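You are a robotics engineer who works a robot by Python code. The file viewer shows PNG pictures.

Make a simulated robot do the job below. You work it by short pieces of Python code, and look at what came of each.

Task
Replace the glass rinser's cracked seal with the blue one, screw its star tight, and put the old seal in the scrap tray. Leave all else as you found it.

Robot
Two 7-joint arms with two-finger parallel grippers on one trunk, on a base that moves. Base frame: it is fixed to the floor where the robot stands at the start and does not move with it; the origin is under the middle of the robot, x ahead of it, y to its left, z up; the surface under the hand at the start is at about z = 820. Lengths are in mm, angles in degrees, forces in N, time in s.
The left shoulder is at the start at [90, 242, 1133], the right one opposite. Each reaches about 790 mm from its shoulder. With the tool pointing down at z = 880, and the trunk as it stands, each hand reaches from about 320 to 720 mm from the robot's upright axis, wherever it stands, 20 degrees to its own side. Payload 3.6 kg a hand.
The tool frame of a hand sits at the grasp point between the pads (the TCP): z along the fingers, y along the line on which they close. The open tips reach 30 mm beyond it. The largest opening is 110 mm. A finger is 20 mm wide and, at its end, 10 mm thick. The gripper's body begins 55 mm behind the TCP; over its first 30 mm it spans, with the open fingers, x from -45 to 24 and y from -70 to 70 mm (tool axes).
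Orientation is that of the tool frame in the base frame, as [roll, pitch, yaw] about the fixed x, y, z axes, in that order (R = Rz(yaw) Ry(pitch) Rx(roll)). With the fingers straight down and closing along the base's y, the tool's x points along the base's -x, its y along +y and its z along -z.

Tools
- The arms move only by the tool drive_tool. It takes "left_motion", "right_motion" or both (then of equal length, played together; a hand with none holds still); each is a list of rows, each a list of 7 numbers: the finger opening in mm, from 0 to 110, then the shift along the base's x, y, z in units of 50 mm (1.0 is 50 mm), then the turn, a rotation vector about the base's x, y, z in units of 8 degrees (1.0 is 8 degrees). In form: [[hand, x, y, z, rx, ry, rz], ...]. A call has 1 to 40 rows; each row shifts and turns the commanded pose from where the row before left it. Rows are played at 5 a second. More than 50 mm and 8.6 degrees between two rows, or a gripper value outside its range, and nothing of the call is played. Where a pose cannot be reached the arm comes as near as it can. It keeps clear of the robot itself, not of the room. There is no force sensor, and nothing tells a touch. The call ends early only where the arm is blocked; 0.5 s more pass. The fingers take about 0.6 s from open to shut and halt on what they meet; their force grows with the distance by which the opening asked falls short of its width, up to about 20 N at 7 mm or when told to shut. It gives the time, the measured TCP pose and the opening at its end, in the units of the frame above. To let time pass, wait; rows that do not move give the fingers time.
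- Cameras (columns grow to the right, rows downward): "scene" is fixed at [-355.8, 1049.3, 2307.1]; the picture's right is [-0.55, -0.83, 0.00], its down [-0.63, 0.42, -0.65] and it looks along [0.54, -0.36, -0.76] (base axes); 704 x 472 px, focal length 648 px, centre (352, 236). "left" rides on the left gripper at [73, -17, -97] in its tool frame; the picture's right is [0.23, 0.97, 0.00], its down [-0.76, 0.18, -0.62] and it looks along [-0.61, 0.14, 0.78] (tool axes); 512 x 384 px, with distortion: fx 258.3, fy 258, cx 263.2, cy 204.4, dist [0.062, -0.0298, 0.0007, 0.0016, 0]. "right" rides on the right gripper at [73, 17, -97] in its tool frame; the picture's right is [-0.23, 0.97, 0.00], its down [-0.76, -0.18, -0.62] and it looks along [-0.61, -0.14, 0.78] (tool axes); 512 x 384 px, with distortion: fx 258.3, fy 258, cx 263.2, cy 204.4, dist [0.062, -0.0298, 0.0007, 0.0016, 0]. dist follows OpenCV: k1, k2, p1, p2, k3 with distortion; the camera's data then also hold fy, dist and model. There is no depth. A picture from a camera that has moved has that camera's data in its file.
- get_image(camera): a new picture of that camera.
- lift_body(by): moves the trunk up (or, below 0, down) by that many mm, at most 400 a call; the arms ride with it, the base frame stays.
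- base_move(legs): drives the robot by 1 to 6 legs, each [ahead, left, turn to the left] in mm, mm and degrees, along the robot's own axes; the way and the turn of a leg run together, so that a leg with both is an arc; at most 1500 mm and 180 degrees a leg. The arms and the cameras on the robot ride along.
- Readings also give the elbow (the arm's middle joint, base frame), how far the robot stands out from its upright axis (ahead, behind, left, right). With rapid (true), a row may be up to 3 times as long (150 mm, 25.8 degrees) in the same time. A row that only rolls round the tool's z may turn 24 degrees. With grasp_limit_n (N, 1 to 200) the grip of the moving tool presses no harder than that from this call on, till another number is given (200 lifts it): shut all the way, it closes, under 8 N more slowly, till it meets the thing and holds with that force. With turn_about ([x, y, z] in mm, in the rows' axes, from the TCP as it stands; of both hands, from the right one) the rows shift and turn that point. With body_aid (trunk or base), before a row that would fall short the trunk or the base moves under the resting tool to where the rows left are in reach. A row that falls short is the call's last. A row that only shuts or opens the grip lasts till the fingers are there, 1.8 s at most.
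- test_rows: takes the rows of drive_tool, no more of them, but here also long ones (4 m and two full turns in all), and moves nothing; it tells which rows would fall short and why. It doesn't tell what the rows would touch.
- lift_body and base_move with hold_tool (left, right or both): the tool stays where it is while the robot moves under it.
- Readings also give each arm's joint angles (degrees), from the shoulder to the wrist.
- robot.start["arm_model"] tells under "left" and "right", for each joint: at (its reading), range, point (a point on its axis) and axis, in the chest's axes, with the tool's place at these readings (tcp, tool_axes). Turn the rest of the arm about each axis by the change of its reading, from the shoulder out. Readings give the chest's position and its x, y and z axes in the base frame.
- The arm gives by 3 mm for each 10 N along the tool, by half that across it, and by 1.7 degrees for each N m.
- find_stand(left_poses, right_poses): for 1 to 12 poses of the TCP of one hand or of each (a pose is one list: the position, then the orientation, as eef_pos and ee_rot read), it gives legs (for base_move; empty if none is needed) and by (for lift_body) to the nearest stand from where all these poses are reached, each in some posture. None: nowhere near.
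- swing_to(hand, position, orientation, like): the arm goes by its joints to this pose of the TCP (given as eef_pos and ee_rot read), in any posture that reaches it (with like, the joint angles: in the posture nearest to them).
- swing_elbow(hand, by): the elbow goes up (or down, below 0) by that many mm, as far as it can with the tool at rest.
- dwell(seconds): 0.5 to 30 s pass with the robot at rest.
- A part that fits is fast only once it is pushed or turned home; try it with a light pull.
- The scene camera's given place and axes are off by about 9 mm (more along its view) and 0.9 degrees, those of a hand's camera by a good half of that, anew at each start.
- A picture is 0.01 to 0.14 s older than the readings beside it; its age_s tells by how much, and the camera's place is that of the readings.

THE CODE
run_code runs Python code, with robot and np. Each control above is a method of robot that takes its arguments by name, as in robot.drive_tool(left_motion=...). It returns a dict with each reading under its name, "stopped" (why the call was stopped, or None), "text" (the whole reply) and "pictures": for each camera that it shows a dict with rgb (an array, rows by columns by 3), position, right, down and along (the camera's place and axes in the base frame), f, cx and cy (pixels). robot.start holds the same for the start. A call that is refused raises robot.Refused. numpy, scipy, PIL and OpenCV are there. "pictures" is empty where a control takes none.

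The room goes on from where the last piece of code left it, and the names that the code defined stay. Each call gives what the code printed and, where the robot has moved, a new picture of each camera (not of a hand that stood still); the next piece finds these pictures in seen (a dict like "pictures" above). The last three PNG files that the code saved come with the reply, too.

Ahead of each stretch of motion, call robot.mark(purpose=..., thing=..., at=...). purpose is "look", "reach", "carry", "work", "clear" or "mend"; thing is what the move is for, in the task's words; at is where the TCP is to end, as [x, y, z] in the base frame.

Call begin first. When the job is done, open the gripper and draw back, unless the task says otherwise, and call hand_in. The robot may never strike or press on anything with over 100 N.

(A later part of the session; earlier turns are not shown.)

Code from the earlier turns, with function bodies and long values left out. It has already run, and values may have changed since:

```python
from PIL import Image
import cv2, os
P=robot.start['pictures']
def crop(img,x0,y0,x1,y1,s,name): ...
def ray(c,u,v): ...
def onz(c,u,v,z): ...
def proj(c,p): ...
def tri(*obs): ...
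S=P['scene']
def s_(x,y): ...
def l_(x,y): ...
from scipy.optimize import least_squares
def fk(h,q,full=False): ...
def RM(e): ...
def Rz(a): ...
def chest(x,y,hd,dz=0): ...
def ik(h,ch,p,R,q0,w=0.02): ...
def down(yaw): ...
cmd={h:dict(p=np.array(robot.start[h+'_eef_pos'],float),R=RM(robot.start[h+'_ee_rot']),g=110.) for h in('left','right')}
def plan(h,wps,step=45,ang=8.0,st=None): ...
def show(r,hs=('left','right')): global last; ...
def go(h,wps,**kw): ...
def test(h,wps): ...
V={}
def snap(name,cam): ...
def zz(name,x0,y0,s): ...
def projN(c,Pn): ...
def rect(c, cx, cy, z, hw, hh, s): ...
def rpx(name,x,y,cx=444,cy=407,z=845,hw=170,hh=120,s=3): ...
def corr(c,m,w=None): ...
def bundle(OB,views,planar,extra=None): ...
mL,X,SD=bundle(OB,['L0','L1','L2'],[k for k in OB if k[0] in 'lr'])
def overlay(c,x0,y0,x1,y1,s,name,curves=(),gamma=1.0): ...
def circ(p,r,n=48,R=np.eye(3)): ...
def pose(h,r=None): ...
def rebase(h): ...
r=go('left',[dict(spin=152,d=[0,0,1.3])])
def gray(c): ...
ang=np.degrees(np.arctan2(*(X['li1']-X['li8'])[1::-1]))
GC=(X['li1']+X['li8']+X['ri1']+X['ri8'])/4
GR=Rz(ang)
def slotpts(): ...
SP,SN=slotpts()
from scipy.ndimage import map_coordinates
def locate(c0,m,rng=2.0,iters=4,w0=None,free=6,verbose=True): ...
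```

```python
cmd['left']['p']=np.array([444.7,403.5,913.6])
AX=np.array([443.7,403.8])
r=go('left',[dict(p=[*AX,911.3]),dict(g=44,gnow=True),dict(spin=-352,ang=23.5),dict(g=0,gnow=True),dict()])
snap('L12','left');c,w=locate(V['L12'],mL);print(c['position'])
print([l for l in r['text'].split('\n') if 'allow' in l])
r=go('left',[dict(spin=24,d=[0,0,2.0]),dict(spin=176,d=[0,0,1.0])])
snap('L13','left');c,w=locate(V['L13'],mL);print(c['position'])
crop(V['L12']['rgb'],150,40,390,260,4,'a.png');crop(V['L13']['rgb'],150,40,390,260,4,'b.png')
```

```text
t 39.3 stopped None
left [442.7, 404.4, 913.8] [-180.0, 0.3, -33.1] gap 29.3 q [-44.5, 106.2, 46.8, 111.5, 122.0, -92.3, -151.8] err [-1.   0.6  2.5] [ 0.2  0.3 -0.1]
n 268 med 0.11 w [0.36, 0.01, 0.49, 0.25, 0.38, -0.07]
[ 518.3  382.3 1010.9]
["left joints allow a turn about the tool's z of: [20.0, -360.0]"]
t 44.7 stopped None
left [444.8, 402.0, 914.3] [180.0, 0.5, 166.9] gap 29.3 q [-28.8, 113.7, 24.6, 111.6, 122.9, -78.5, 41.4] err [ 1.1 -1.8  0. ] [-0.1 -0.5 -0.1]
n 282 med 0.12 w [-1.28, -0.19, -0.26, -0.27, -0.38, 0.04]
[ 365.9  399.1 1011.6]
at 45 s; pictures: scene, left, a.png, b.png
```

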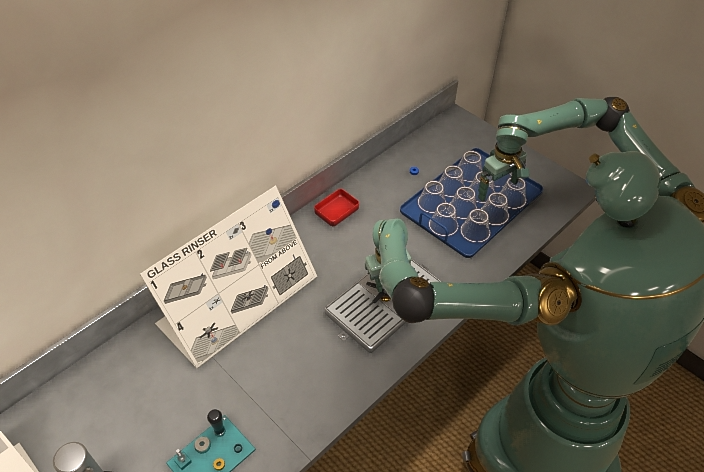

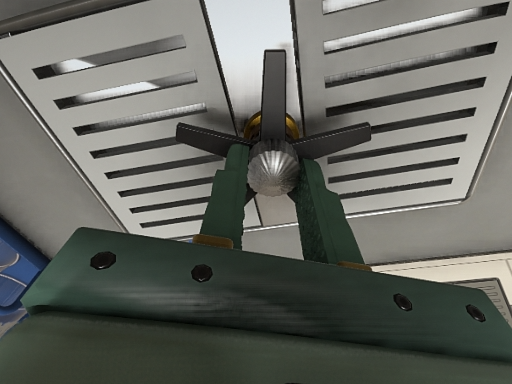

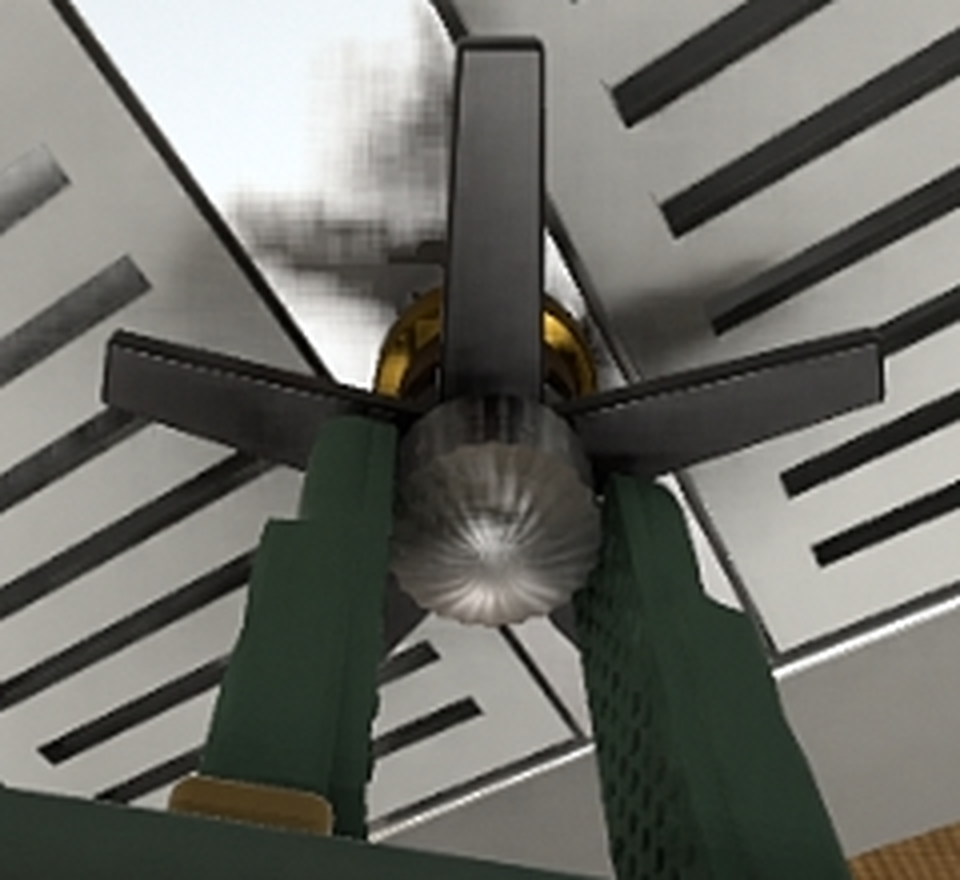

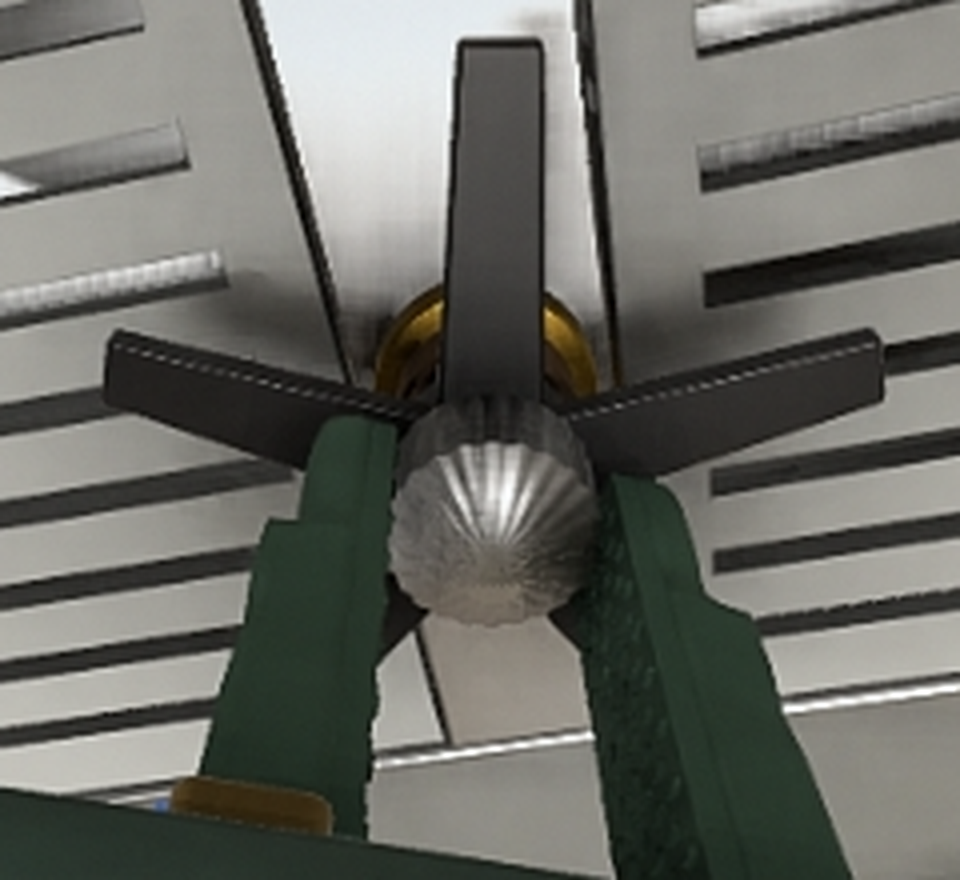

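```python
r=go('left',[dict(spin=24,d=[0,0,2.0]),dict(spin=128,d=[0,0,1.0])])
snap('L14','left');c,w=locate(V['L14'],mL);print(c['position'])
crop(V['L14']['rgb'],150,40,390,260,4,'a.png')
```

```text
t 48.8 stopped None
left [443.3, 403.8, 916.1] [-179.9, 0.2, -41.3] gap 29.3 q [-20.9, 139.6, -2.4, 111.6, 138.9, -47.6, 170.0] err [-0.4  0.  -1.2] [ 0.2  0.1 -0.3]
n 240 med 0.09 w [-1.03, -0.45, -0.7, 0.26, 0.29, -0.08]
[ 513.9  371.9 1012.9]
at 49 s; pictures: scene, left, a.png
```

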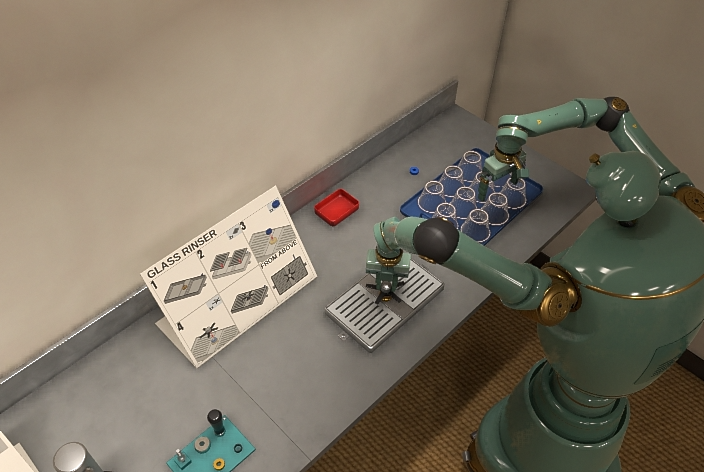

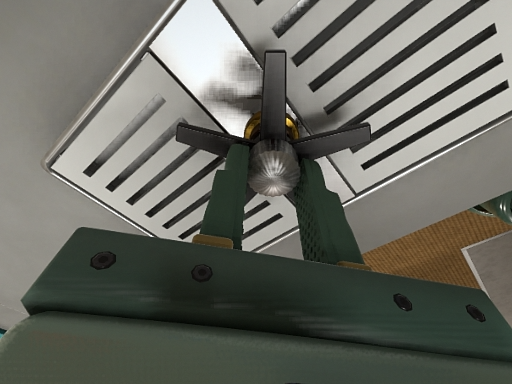

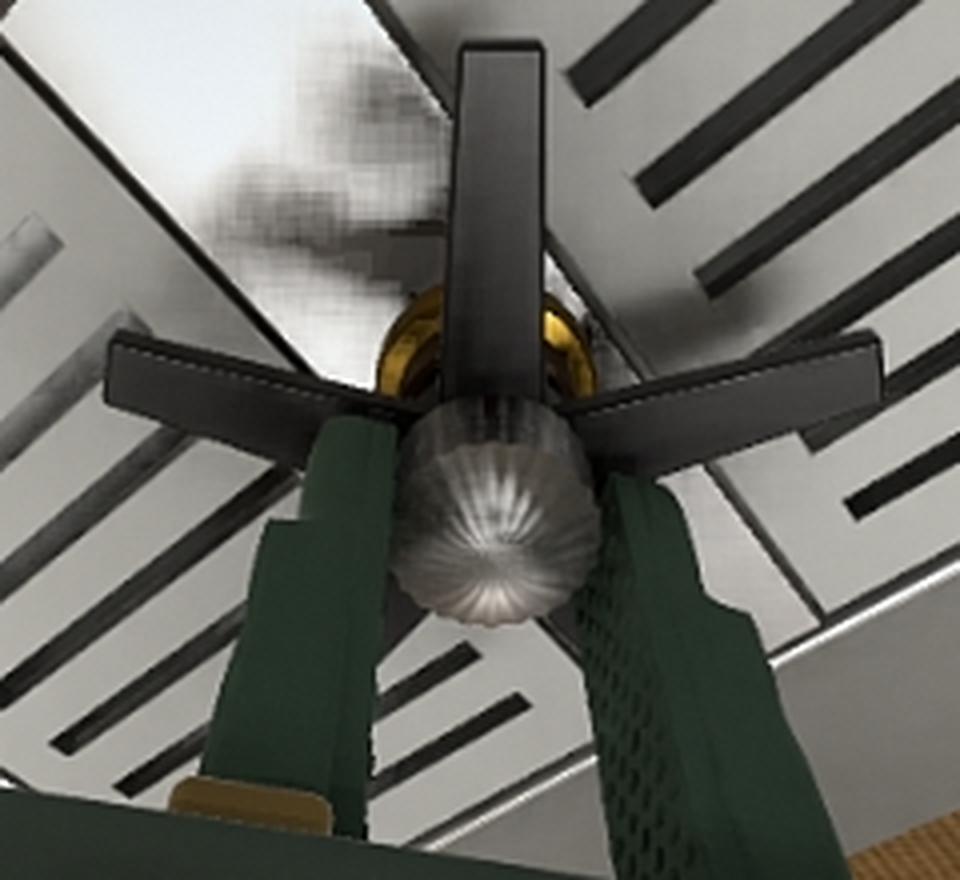

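```python
r=go('left',[dict(d=[0,0,3.0])])
snap('L15','left');c,w=locate(V['L15'],mL);print(c['position'])
crop(V['L15']['rgb'],150,40,390,260,4,'a.png')
```

```text
t 49.1 stopped None
left [443.3, 403.9, 916.2] [-180.0, 0.2, -41.2] gap 29.3 q [-20.8, 139.6, -2.4, 111.5, 139.1, -47.8, 170.0] err [-0.4  0.1 -4.1] [ 0.1  0.2 -0.2]
n 238 med 0.1 w [0.21, 0.17, -0.75, 0.26, 0.38, 0.06]
[ 514.3  372.1 1012.7]
at 49 s; pictures: scene, a.png
```

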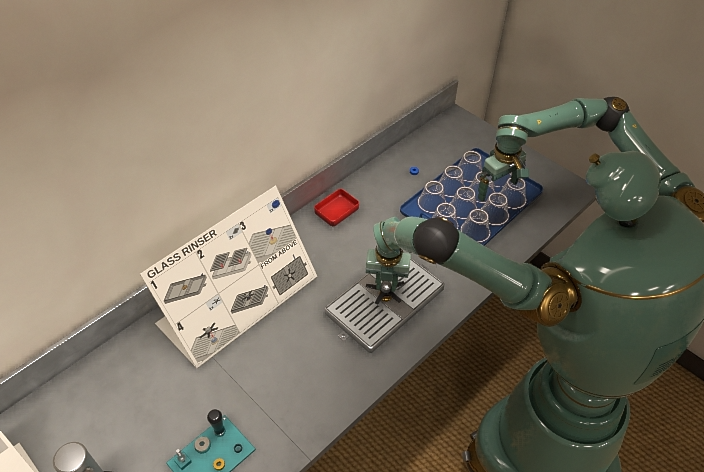

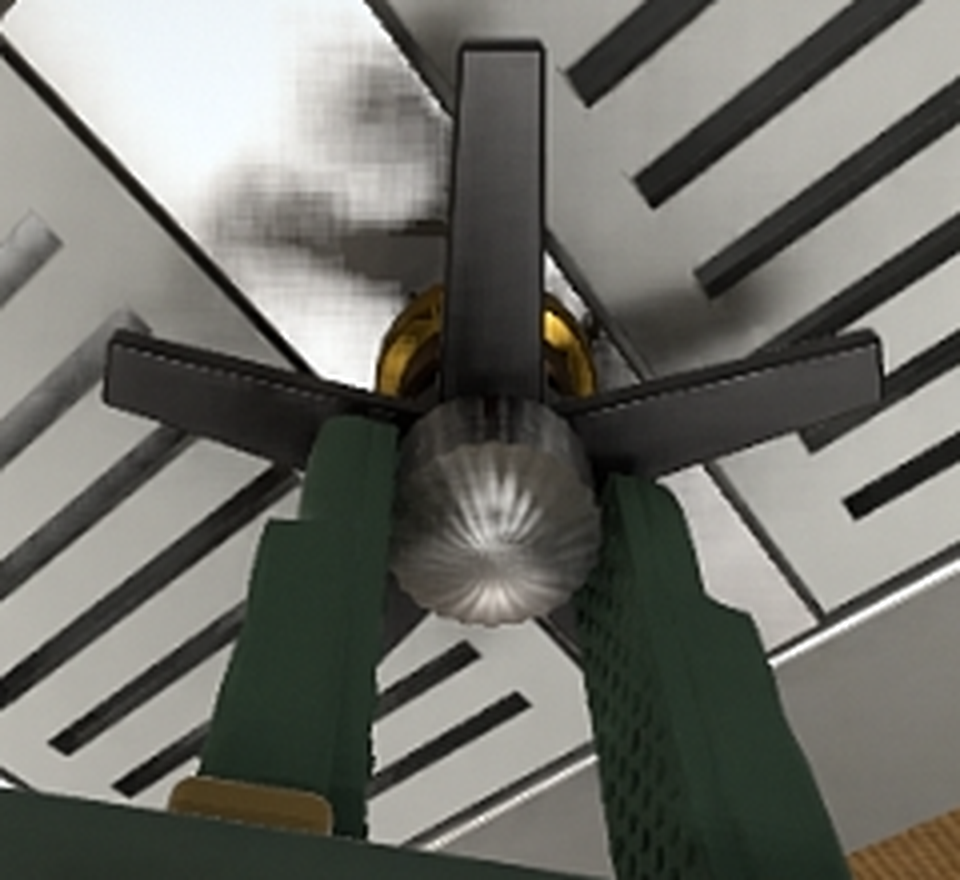

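```python
def tcp_from_cam(c,h='left'):
    # tool pose from a located (mount-corrected) camera
    Rc=np.stack([c['right'],c['down'],c['along']],1);Rt=Rc@MT[h][1].T
    return c['position']-Rt@MT[h][0],Rt
def mount(h,m):
    s=1 if h=='left' else -1
    c=P[h];R0=RM(robot.start[h+'_ee_rot'])
    A=np.stack([[s*0.2288,0.9735,0],[-0.7618,s*0.179,-0.6226],[-0.6061,s*0.1424,0.7825]],1)
    c0=dict(position=np.array([73,-s*17.1,-97.]),right=A[:,0],down=A[:,1],along=A[:,2]);c=corr(c0,m)
    return c['position'],np.stack([c['right'],c['down'],c['along']],1)
MT={'left':mount('left',mL)}
for k in ['L4','L5','L6','L7','L9','L10','L11','L12','L13','L14']:
    c,w=locate(V[k],mL,verbose=False);p,R=tcp_from_cam(c);print(k,p,'tip',p+R@[0,0,24])
r=go('left',[dict(p=[*AX,913.5]),dict(g=44,gnow=True),dict(spin=-352,ang=23.5),dict(p=[444.2,403.8,911.2])])
snap('L16','left');c,w=locate(V['L16'],mL);p,R=tcp_from_cam(c);print(p,p+R@[0,0,24])
```

```text
L4 [443.6 403.8 909.4] tip [443.5 403.9 885.4]
L5 [443.8 404.4 909.8] tip [443.8 404.3 885.8]
L6 [443.8 403.1 910.7] tip [443.8 403.3 886.7]
L7 [444.2 403.3 910.7] tip [444.1 403.4 886.7]
L9 [445.1 402.7 911.5] tip [444.9 402.9 887.5]
L10 [442.1 404.3 912.4] tip [442.3 404.2 888.4]
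L11 [445.  402.7 913.2] tip [444.8 402.8 889.2]
L12 [443.4 403.9 914.9] tip [443.1 404.1 890.9]
L13 [443.9 403.9 915.8] tip [444.3 403.8 891.8]
L14 [443.4 403.9 916.6] tip [443.2 404.1 892.6]
t 53.2 stopped None
left [443.1, 403.7, 913.8] [180.0, 0.4, -33.5] gap 44.1 q [-41.9, 106.0, 45.4, 112.1, 122.8, -93.1, -151.8] err [-1.1 -0.1  2.6] [ 0.2  0.3 -0.5]
n 254 med 0.1 w [0.15, -0.61, 0.97, 0.25, 0.34, 0.02]
[443.2 404.  914.9] [442.9 404.2 890.9]
at 53 s; pictures: scene, left
```

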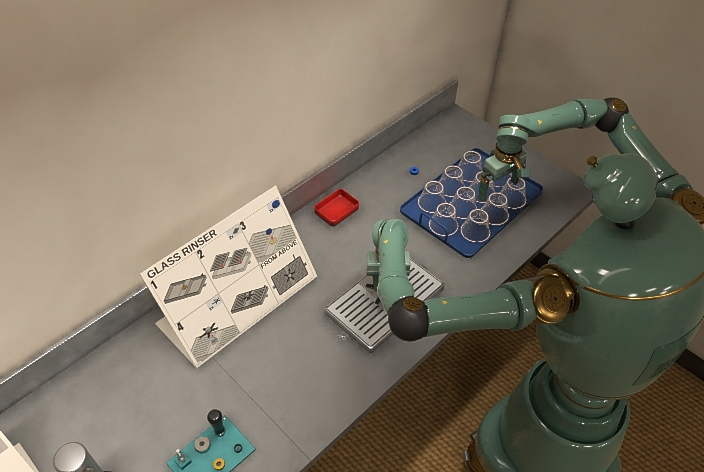

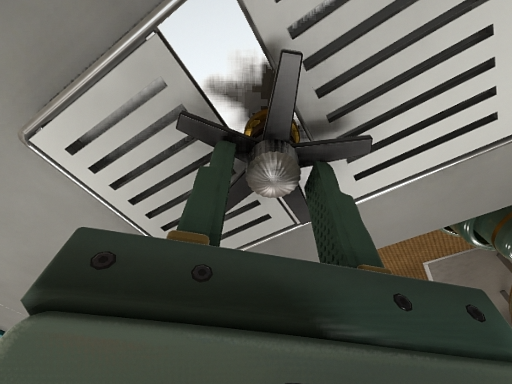

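```python
r=go('left',[dict(d=[0.3,0,-1.0],g=0,gnow=True),dict(n=2),dict(spin=32,d=[0,0,5.0]),dict(spin=112,d=[0,0,1.5])])
snap('L17','left');c,w=locate(V['L17'],mL);p,R=tcp_from_cam(c);print(p,p+R@[0,0,24],cmd['left']['p'])
crop(V['L17']['rgb'],150,40,390,260,4,'a.png')
```

```text
t 57.9 stopped None
left [444.2, 401.5, 914.0] [-179.9, 0.6, 110.6] gap 28.9 q [-26.2, 112.1, 25.3, 112.6, 124.6, -82.0, -13.5] err [-0.3 -2.3 -2.7] [-0.6 -0.1 -0.4]
n 147 med 0.07 w [-0.71, 1.91, 1.23, -0.3, -0.03, 0.02]
[443.9 403.8 915.3] [443.9 403.4 891.3] [444.5 403.8 916.7]
at 58 s; pictures: scene, left, a.png
```

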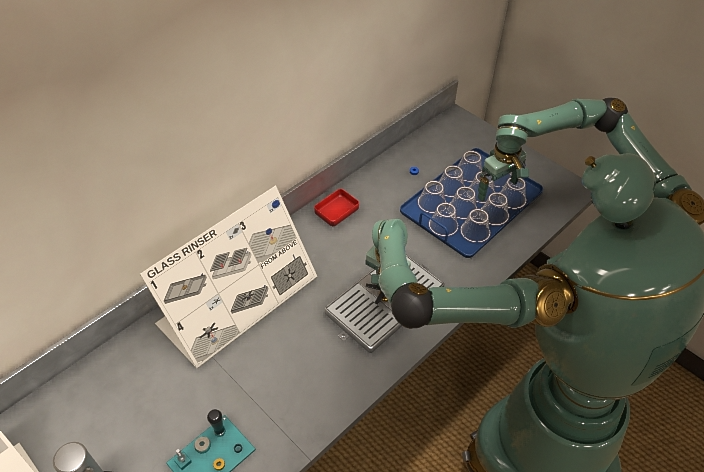

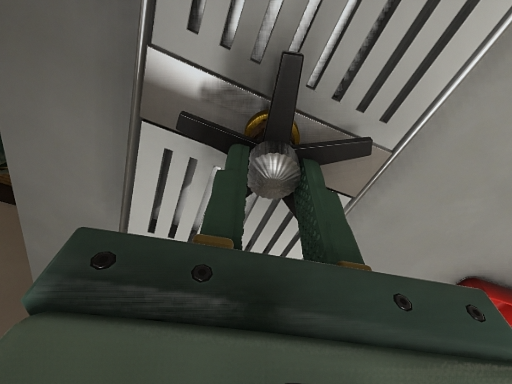

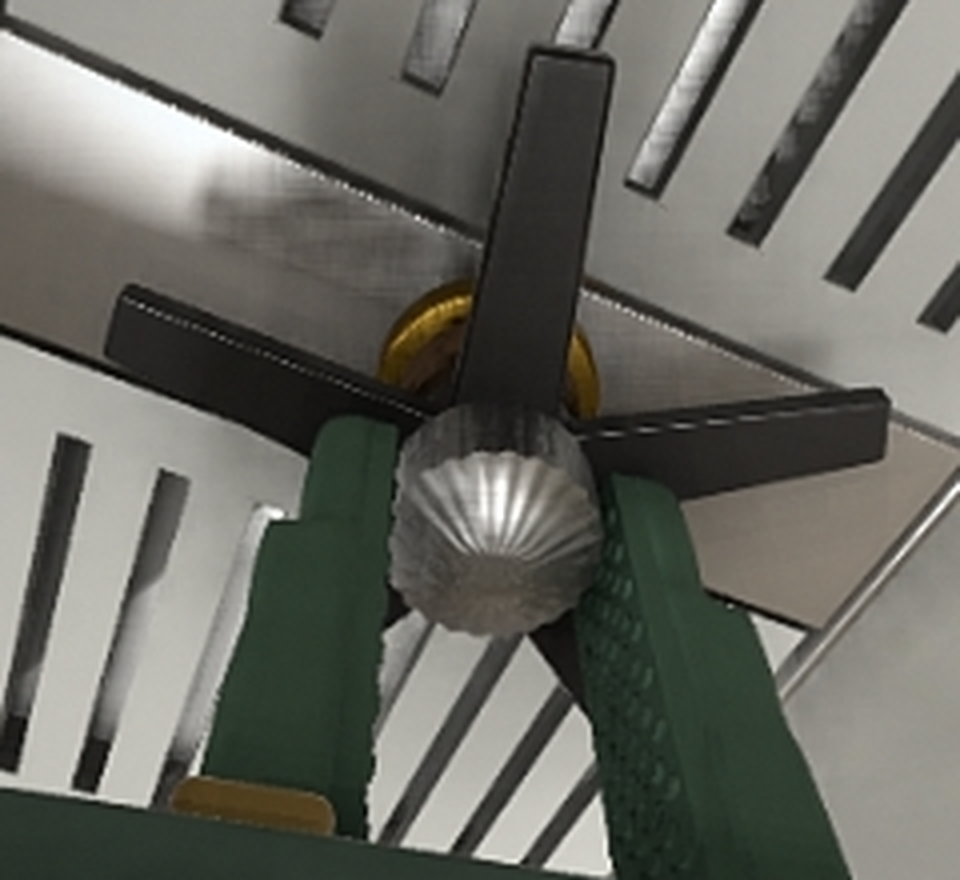

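```python
def z4(n): return zz(n,150,40,4)
data={'L4':[(108,497),(853,260),(340,88)],'L5':[(100,478),(864,296),(380,82)],'L7':[(101,478),(864,296),(380,82)],'L10':[(101,437),(870,342),(436,77)],'L11':[(101,437),(870,342),(436,77)],
'L12':[(110,372),(879,370),(501,48)],'L13':[(110,372),(879,370),(501,48)],'L14':[(110,374),(879,372),(502,50)],'L17':[(114,327),(886,430),(571,58)]}
for k,pts in data.items():
    c,w=locate(V[k],mL,verbose=False)
    def f(z):
        return [np.linalg.norm(onz(c,*z4(k)(*p)[1:],z[0])[:2]-AX)-55 for p in pts]
    s=least_squares(f,[875.]);print(k,s.x.round(2).tolist(),s.fun.round(2).tolist())
```

```text
L4 [874.58] [0.12, 0.31, 0.51]
L5 [876.17] [0.23, 0.11, 0.57]
L7 [876.55] [0.16, 0.26, 0.54]
L10 [876.6] [0.15, 0.17, 0.41]
L11 [877.3] [0.14, 0.19, 0.4]
L12 [876.13] [-0.09, 0.2, 0.22]
L13 [876.94] [-0.08, 0.18, 0.2]
L14 [877.97] [-0.05, 0.1, 0.11]
L17 [879.82] [0.09, 0.17, 0.45]
at 58 s; pictures: none, as the robot has not moved
```

```python
r=go('left',[dict(spin=104,d=[-0.5,0.3,1.5])])
snap('L18','left');c,w=locate(V['L18'],mL);p,R=tcp_from_cam(c);print(p,p+R@[0,0,24],cmd['left']['p'])
if p[2]<918.0:
    r=go('left',[dict(spin=104,d=[0,0,0.6])])
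    snap('L19','left');c,w=locate(V['L19'],mL);p,R=tcp_from_cam(c);print(p,p+R@[0,0,24],cmd['left']['p'])
crop(c['rgb'],150,40,390,260,4,'a.png')
```

```text
t 60.8 stopped None
left [445.9, 405.2, 914.1] [-179.7, 0.1, -145.3] gap 28.9 q [-18.9, 126.1, 7.4, 112.2, 129.5, -63.3, 79.3] err [ 1.9  1.1 -4.1] [-0.2 -0.3 -0.3]
n 207 med 0.11 w [-1.34, -0.5, 0.22, 0.2, -0.45, 0.09]
[443.7 404.1 915.5] [444.  404.1 891.5] [444.  404.1 918.2]
t 63.7 stopped None
left [444.6, 404.1, 915.6] [-180.0, -0.1, -41.0] gap 28.9 q [-17.7, 139.4, -3.2, 112.5, 140.0, -49.0, 170.1] err [ 0.6  0.  -3.2] [-0.1 -0.1  0. ]
n 245 med 0.09 w [0.38, -0.52, 0.44, 0.36, 0.31, -0.22]
[443.6 403.9 916.2] [443.4 404.  892.2] [444.  404.1 918.8]
at 64 s; pictures: scene, left, a.png
```

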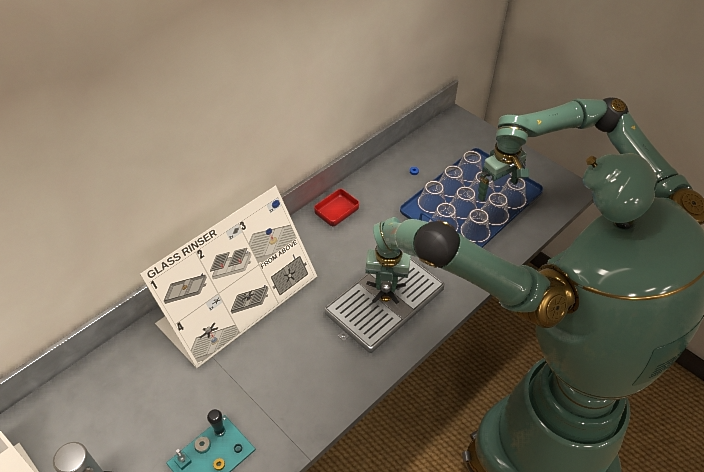

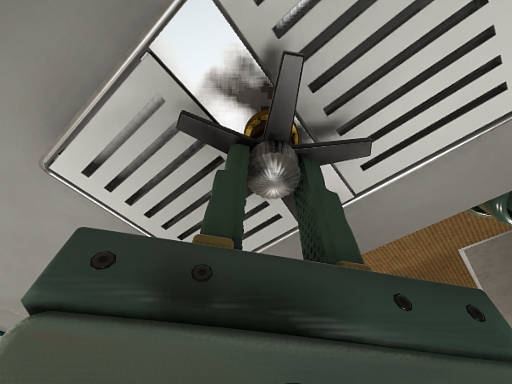

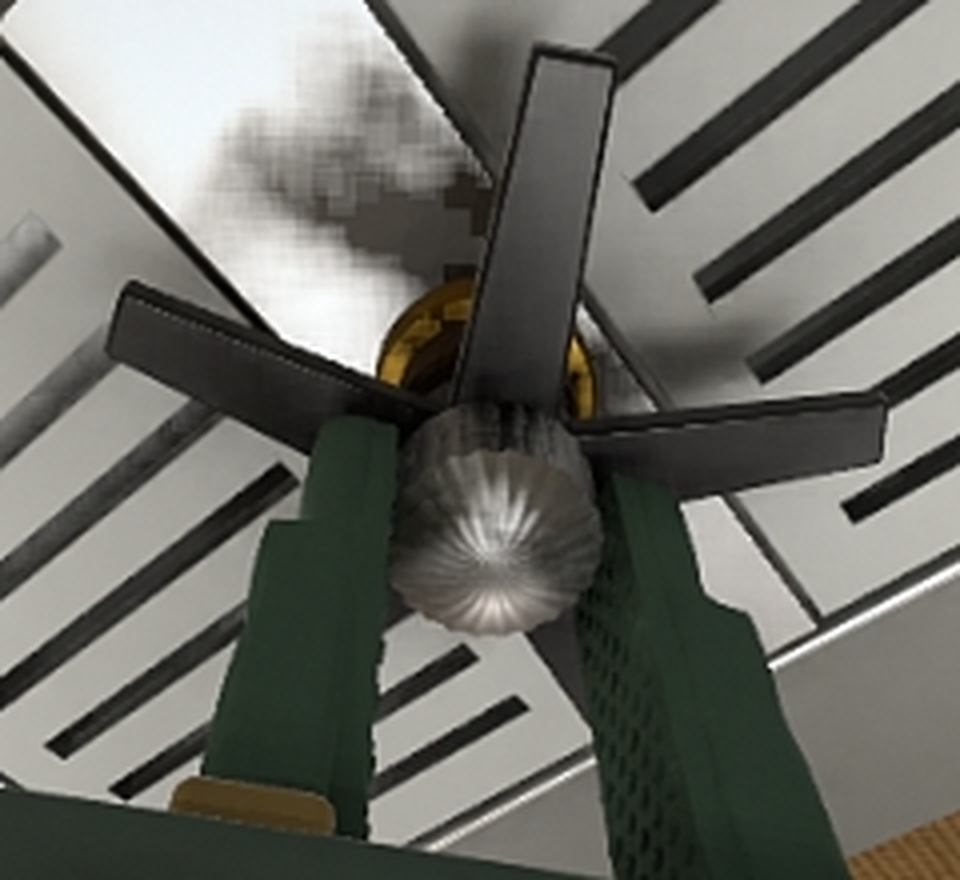

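```python
def axis_z(c,u,v):
    o,d=ray(c,u,v);t=((AX-o[:2])@d[:2])/(d[:2]@d[:2]);p=o+d*t;return p
ims=[]
for k,pt in {'L4':(495,550),'L7':(495,555),'L11':(494,555),'L14':(494,536),'L19':(494,543)}.items():
    c,w=locate(V[k],mL,verbose=False);print(k,axis_z(c,*z4(k)(*pt)[1:]))
    im=cv2.resize(c['rgb'][105:205,235:310],None,fx=5,fy=5,interpolation=cv2.INTER_CUBIC);ims.append((255*(im/255.)**.55).astype(np.uint8))
Image.fromarray(np.hstack(ims[:1]+ims[2:])).save('a.png')
crop(robot.get_image(camera='scene')['pictures']['scene']['rgb'],355,270,420,325,14,'b.png')
crop(S['rgb'],355,270,420,325,14,'c.png')
```

```text
L4 [443.6 403.4 887.9]
L7 [443.5 403.2 889.4]
L11 [443.4 403.2 890.7]
L14 [443.6 403.6 892.3]
L19 [443.6 403.6 893.2]
at 64 s; pictures: a.png, b.png, c.png
```

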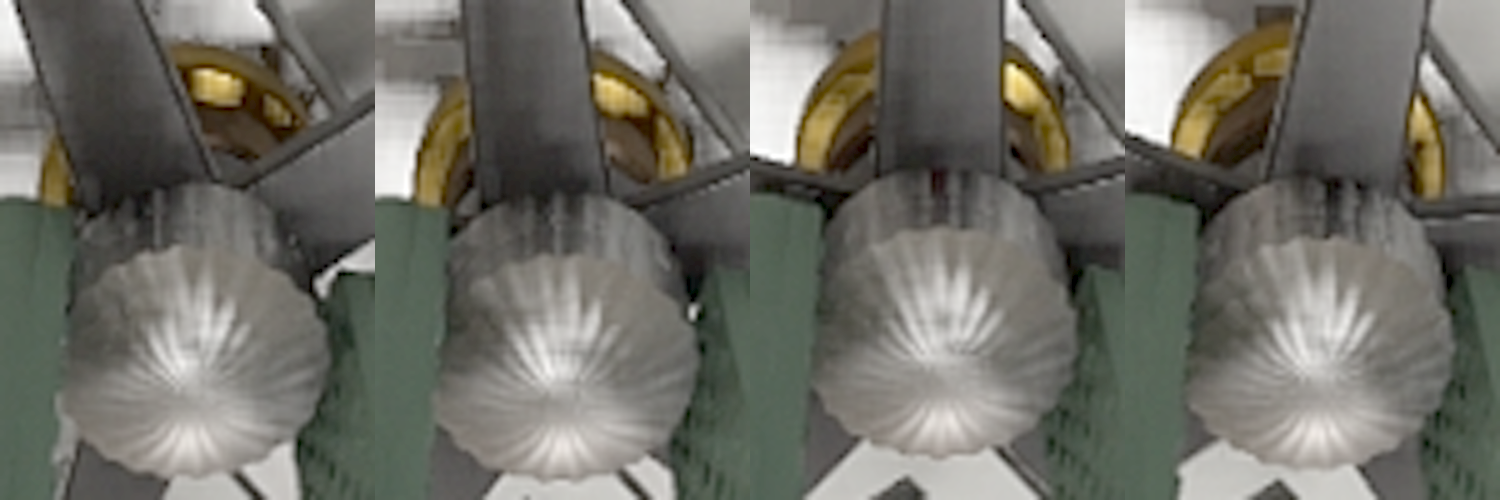

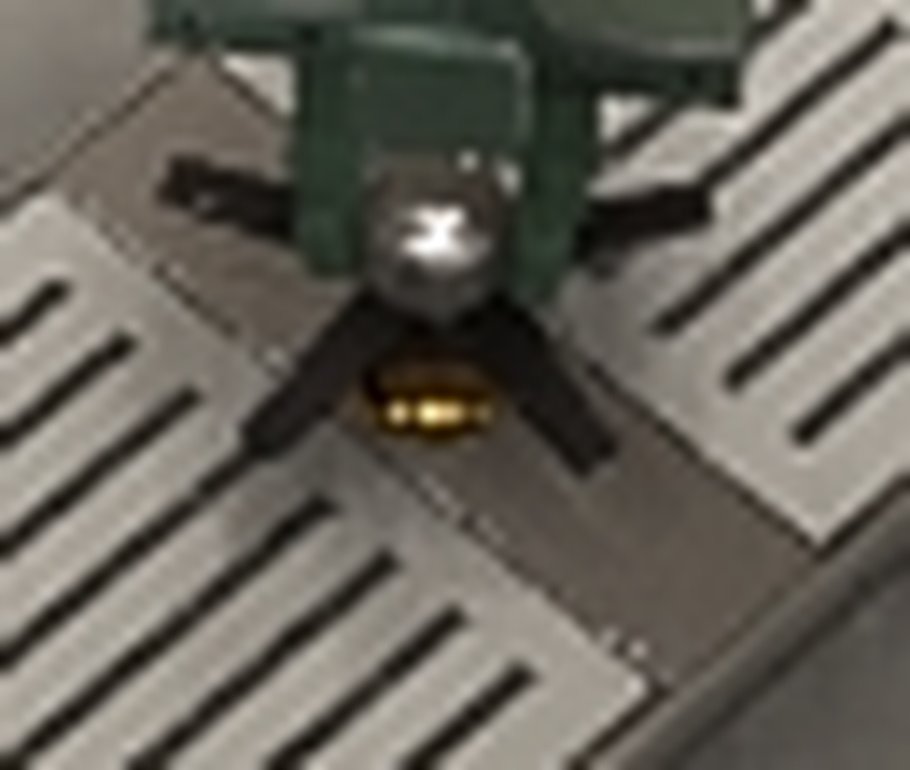

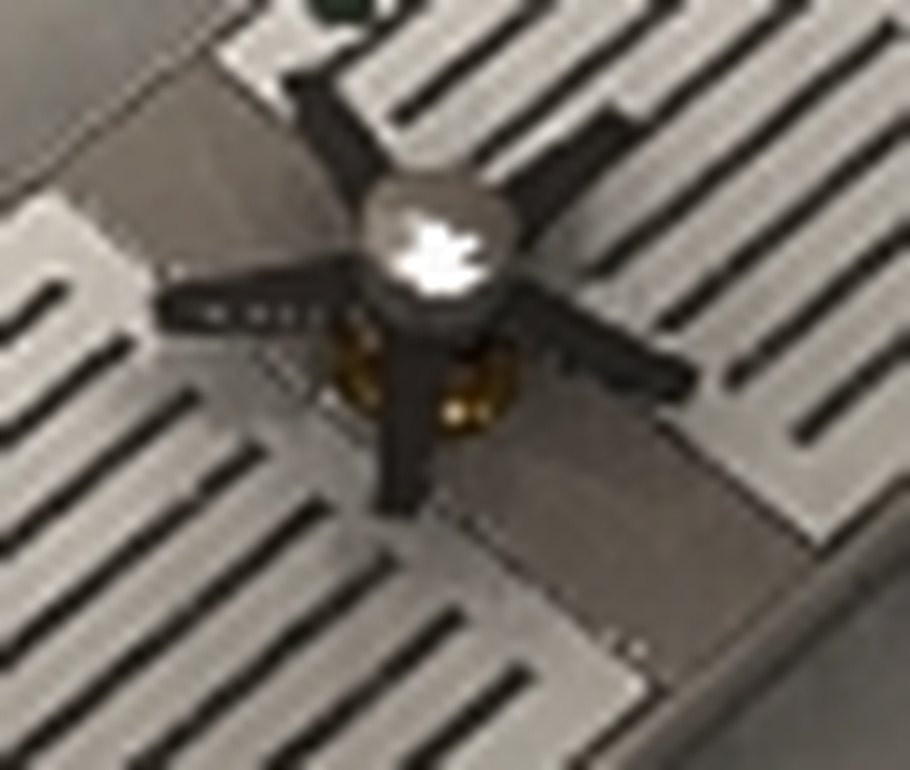

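```python
def where(name,h='left'):
    snap(name,h);c,w=locate(V[name],MM[h],verbose=False);p,R=tcp_from_cam(c,h);print(name,'seen tcp',p,'tip',p+R@[0,0,24],'cmd',cmd[h]['p']);return c,p,R
MM={'left':mL}
r=go('left',[dict(p=[444.2,403.8,912.5]),dict(g=44,gnow=True),dict(spin=-352,ang=23.5),dict(p=[444.4,403.8,911.0]),dict(g=0,gnow=True),dict(),dict(spin=32,d=[-0.3,0.2,6.0]),dict(spin=80,d=[0,0,1.5])])
c,p,R=where('L20')
if p[2]<918.2:
    r=go('left',[dict(spin=120,d=[0,0,1.0])]);c,p,R=where('L21')
    if p[2]<918.8:
        r=go('left',[dict(spin=120,d=[0,0,0.6])]);c,p,R=where('L22')
crop(c['rgb'],150,40,390,260,4,'a.png')
```

```text
t 71.5 stopped None
left [443.4, 403.4, 920.3] [-179.8, 0.3, 78.8] gap 28.5 q [-36.2, 107.9, 38.3, 111.6, 124.0, -89.8, -41.7] err [-0.7 -0.6  1.8] [-0.3  0.3 -0.2]
L20 seen tcp [443.6 404.8 921. ] tip [443.5 404.6 897. ] cmd [444.1 404.  918.5]
at 71 s; pictures: scene, left, a.png
```

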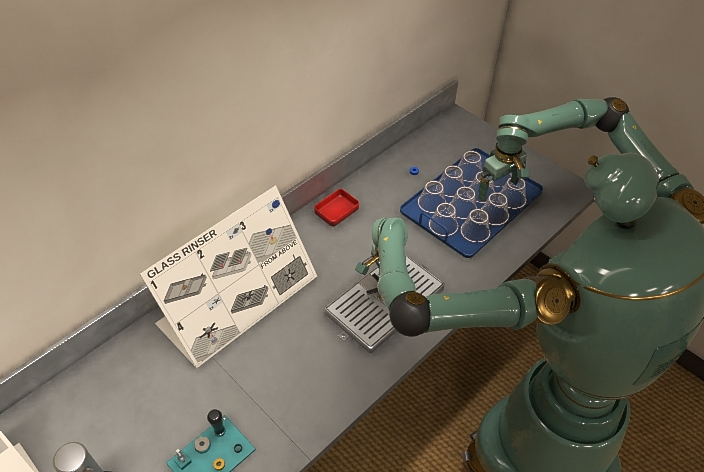

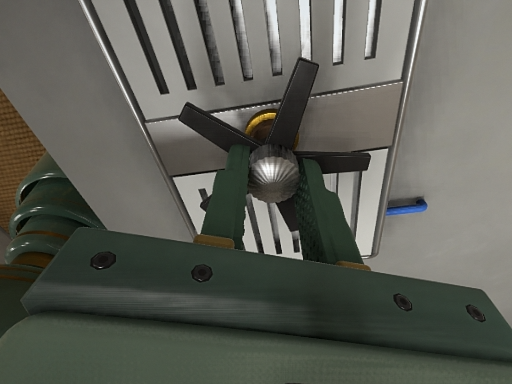

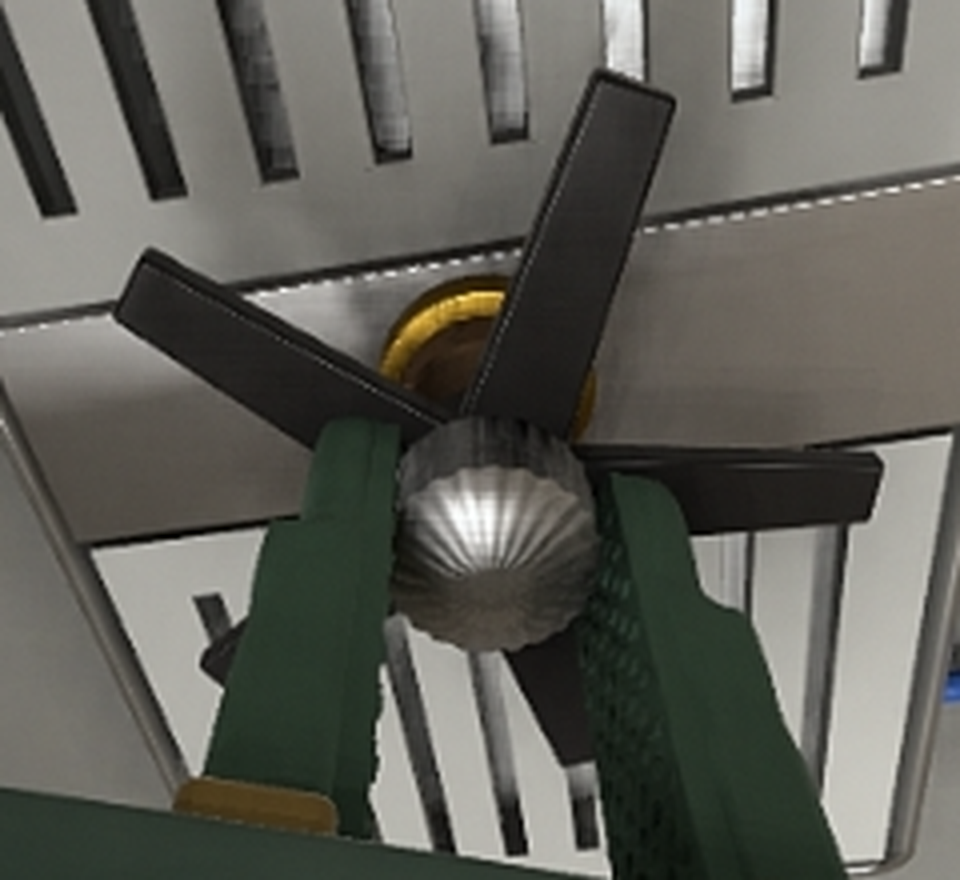

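```python
robot.mark(purpose='carry',thing="the rinser's star, lifted off the stem",at=[444,404,1010])
r=go('left',[dict(d=[0,0,10],n=2),dict(d=[0,0,30],n=2)])
c,p,R=where('L23')
crop(c['rgb'],170,30,390,230,5,'a.png')
crop(robot.get_image(camera='scene')['pictures']['scene']['rgb'],355,255,420,325,14,'b.png')
```

```text
t 72.7 stopped None
left [444.7, 404.3, 959.7] [-179.8, 0.4, 78.8] gap 28.5 q [-29.6, 108.4, 38.1, 111.3, 130.8, -96.6, -39.9] err [0.6 0.3 1.2] [-0.4  0.3 -0.2]
L23 seen tcp [444.  404.8 960.8] tip [443.9 404.5 936.8] cmd [444.1 404.  958.5]
at 73 s; pictures: scene, left, a.png, b.png
```

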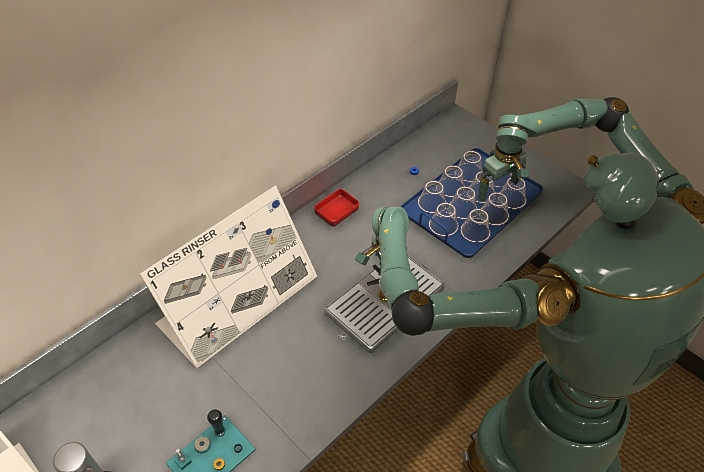

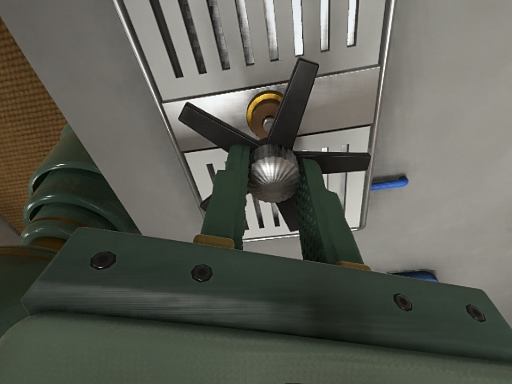

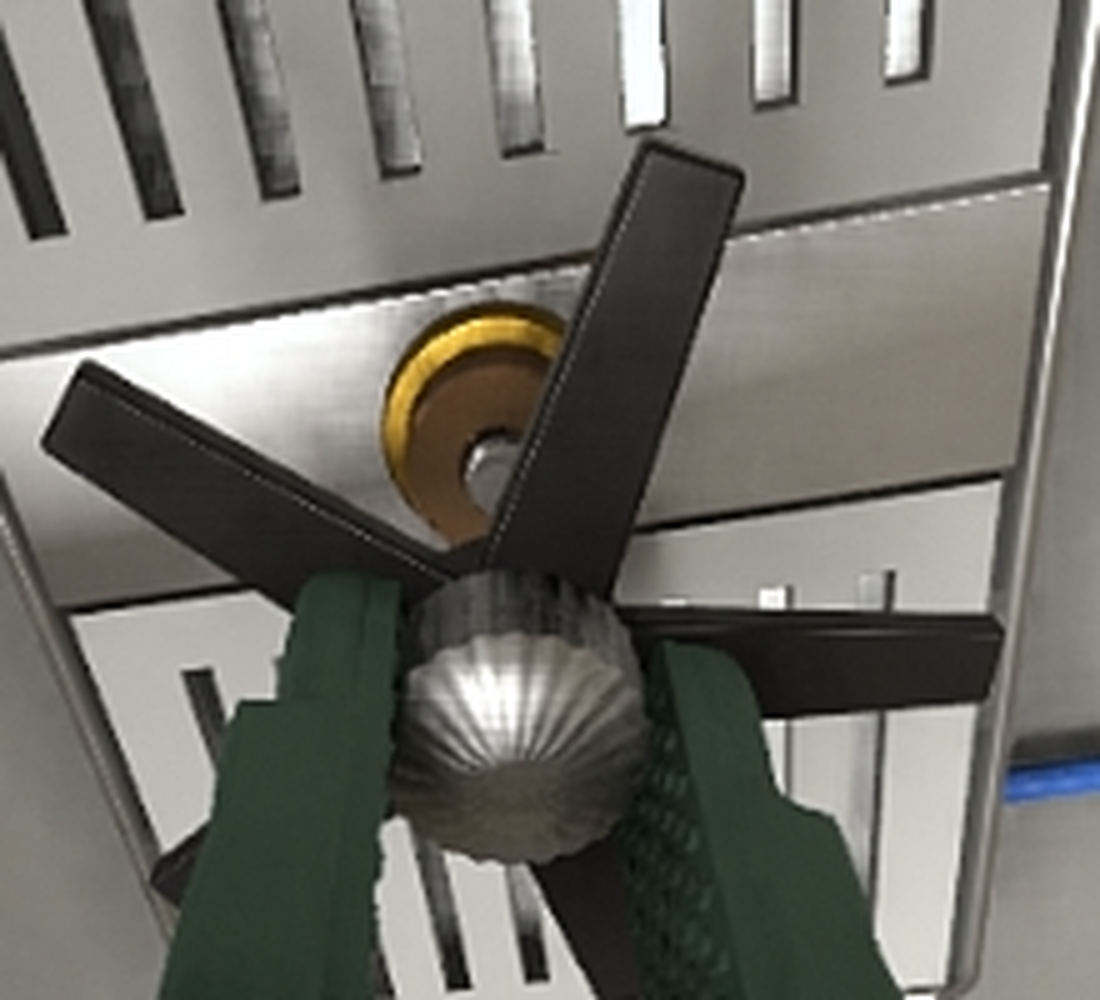

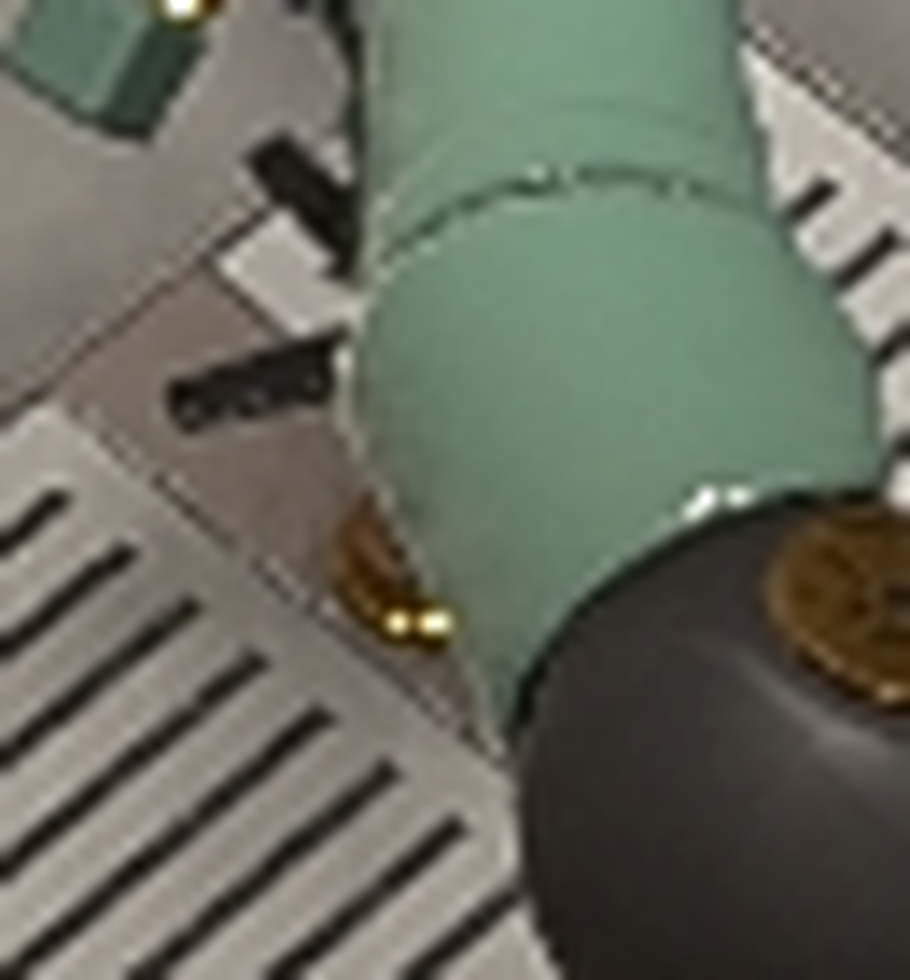

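```python
cL0=corr(V['L0'],mL);cL1=corr(V['L1'],mL)
# scene px (zoom 5 crop at 300,150) of grate features
sp={'lo1':(182,795),'li1':(297,703),'li8':(461,840),'ri1':(418,610)}
def G3(u,v): return GC+GR@[u,v,0]
pts=[(G3(62.9,128.8),s_(182,796)),(G3(62.9,37.4),s_(298,702)),(G3(-62.9,37.4),s_(461,840)),(G3(-62.9,128.8),s_(348,940)),(G3(62.9,-128.8),s_(502,537)),(G3(-62.9,-37.4),s_(565,756)),
 (onz(cL0,285,207,820),(S,317,278)),(onz(cL0,500,214,820),(S,197,368)),(onz(cL0,*l_(1015,400)[1:],824),s_(215,932))]
for p,o in pts: print(p,projN(S,p)[0]-o[1:])
f=lambda m:np.r_[np.concatenate([(projN(corr(S,m),p)[0]-o[1:])/0.6 for p,o in pts]),m[:3]/[6,6,9],m[3:]/0.6]
s=least_squares(f,np.zeros(6));mS=s.x;print(mS,s.fun.round(1))
cS=corr(S,mS)
print('seal',onz(cS,*s_(572,101)[1:],829))
TR=[onz(cS,*s_(*p)[1:],842) for p in [(70,295),(202,190),(300,265),(165,368)]];print(TR,np.mean(TR,0))
for p in [(306,467),(420,360),(594,196),(457,105)]: print(p,onz(cS,*p,820))
print('glass',[onz(cS,*p,905) for p in [(433.5,187.5),(453.5,172),(472.3,157)]])
print('card top',tri((cS,275,185),(cL0,283,207))[0], onz(cS,275,185,1000),onz(cS,275,185,1050))
```

```text
[481.6 542.  844.2] [0.6 8. ]
[498.6 452.2 844.2] [1.5 7.4]
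[374.9 428.9 844.2] [2.1 7.4]
[358.  518.7 844.2] [0.6 8.2]
[529.4 288.9 844.2] [1.7 7.4]
[388.8 355.4 844.2] [0.2 8. ]
[619.6 516.5 820. ] [1.  5.6]
[541.5 932.1 820. ] [-1.5  8.6]
[412.9 561.1 824. ] [2.1 6.5]
[  1.1   2.6 -14.3  -0.5   0.1   0.1] [-0.4  1.   0.6  0.3  1.3 -0.4 -0.8  0.6  0.3  0.7 -2.3  0.8  0.4 -2.3
 -1.3  1.2  2.1 -2.   0.2  0.4 -1.6 -0.8  0.1  0.2]
seal [809.8  23.5 829. ]
[array([835. , 395.6, 842. ]), array([865.8, 277.9, 842. ]), array([776.8, 262.9, 842. ]), array([751.5, 379.3, 842. ])] [807.3 328.9 842. ]
(306, 467) [165.2 829.  820. ]
(420, 360) [240.5 436.8 820. ]
(594, 196) [ 400.5 -387.3  820. ]
(457, 105) [1000.  -320.1  820. ]
glass [array([654.3,  73.9, 905. ]), array([672.8, -20.1, 905. ]), array([ 692.5, -113.7,  905. ])]
card top [676.2 515.3 976.8] [ 845.3  509.6 1000. ] [ 799.3  530.3 1050. ]
at 73 s; pictures: none, as the robot has not moved
```

```python
cS1=corr(robot.get_image(camera='scene')['pictures']['scene'],mS)
overlay(cS1,480,200,704,472,4,'a.png',[(circ([0,0,820],150,90),(255,0,0)),(circ([0,0,820],200,90),(255,255,0)),(circ([0,0,700],120,90),(0,255,255))])
overlay(corr(V['L1'],mL),0,60,200,320,4,'b.png',[(circ([0,0,820],150,180),(255,0,0)),(circ([0,0,820],200,180),(255,255,0)),(circ([0,0,820],100,180),(0,255,255))],gamma=.7)
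res=[]
nn=np.array([.982,.19]);tt=np.array([-.19,.982])
for npos in (100,):
  for tp in range(60,260,30):
    for hd in (20,28,36,44):
        b=nn*npos+tt*tp;Sh=b+(Rz(hd)@[90,-242,0])[:2];Sl=b+(Rz(hd)@[90,242,0])[:2]
        d=lambda S_,p,z:np.linalg.norm([*(np.array(p)-S_),z+190-1134])
        print(b.round(),hd,'stem',d(Sh,AX,880).round(),'tray',d(Sh,[795,320],865).round(),'seal',d(Sh,[810,24],852).round(),'left',d(Sl,AX,910).round())
```

```text
[87. 78.] 20 stem 559.0 tray 701.0 seal 581.0 left 363.0
[87. 78.] 28 stem 527.0 tray 665.0 seal 551.0 left 399.0
[87. 78.] 36 stem 494.0 tray 631.0 seal 524.0 left 435.0
[87. 78.] 44 stem 459.0 tray 598.0 seal 502.0 left 470.0
[ 81. 107.] 20 stem 534.0 tray 687.0 seal 580.0 left 364.0
[ 81. 107.] 28 stem 502.0 tray 652.0 seal 551.0 left 400.0
[ 81. 107.] 36 stem 468.0 tray 618.0 seal 525.0 left 436.0
[ 81. 107.] 44 stem 433.0 tray 585.0 seal 505.0 left 471.0
[ 75. 137.] 20 stem 509.0 tray 675.0 seal 581.0 left 368.0
[ 75. 137.] 28 stem 476.0 tray 640.0 seal 552.0 left 404.0
[ 75. 137.] 36 stem 442.0 tray 606.0 seal 528.0 left 439.0
[ 75. 137.] 44 stem 407.0 tray 574.0 seal 510.0 left 474.0
[ 70. 166.] 20 stem 485.0 tray 664.0 seal 583.0 left 374.0
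[ 70. 166.] 28 stem 452.0 tray 629.0 seal 556.0 left 410.0
[ 70. 166.] 36 stem 417.0 tray 595.0 seal 533.0 left 445.0
[ 70. 166.] 44 stem 382.0 tray 565.0 seal 517.0 left 479.0
[ 64. 196.] 20 stem 461.0 tray 653.0 seal 586.0 left 383.0
[ 64. 196.] 28 stem 428.0 tray 619.0 seal 561.0 left 418.0
[ 64. 196.] 36 stem 393.0 tray 586.0 seal 540.0 left 452.0
[ 64. 196.] 44 stem 358.0 tray 557.0 seal 525.0 left 485.0
[ 58. 225.] 20 stem 439.0 tray 644.0 seal 592.0 left 393.0
[ 58. 225.] 28 stem 404.0 tray 610.0 seal 567.0 left 428.0
[ 58. 225.] 36 stem 369.0 tray 579.0 seal 548.0 left 461.0
[ 58. 225.] 44 stem 334.0 tray 550.0 seal 535.0 left 493.0
[ 53. 255.] 20 stem 417.0 tray 637.0 seal 598.0 left 406.0
[ 53. 255.] 28 stem 382.0 tray 603.0 seal 575.0 left 440.0
[ 53. 255.] 36 stem 347.0 tray 572.0 seal 557.0 left 472.0
[ 53. 255.] 44 stem 312.0 tray 545.0 seal 546.0 left 503.0
at 73 s; pictures: a.png, b.png
```

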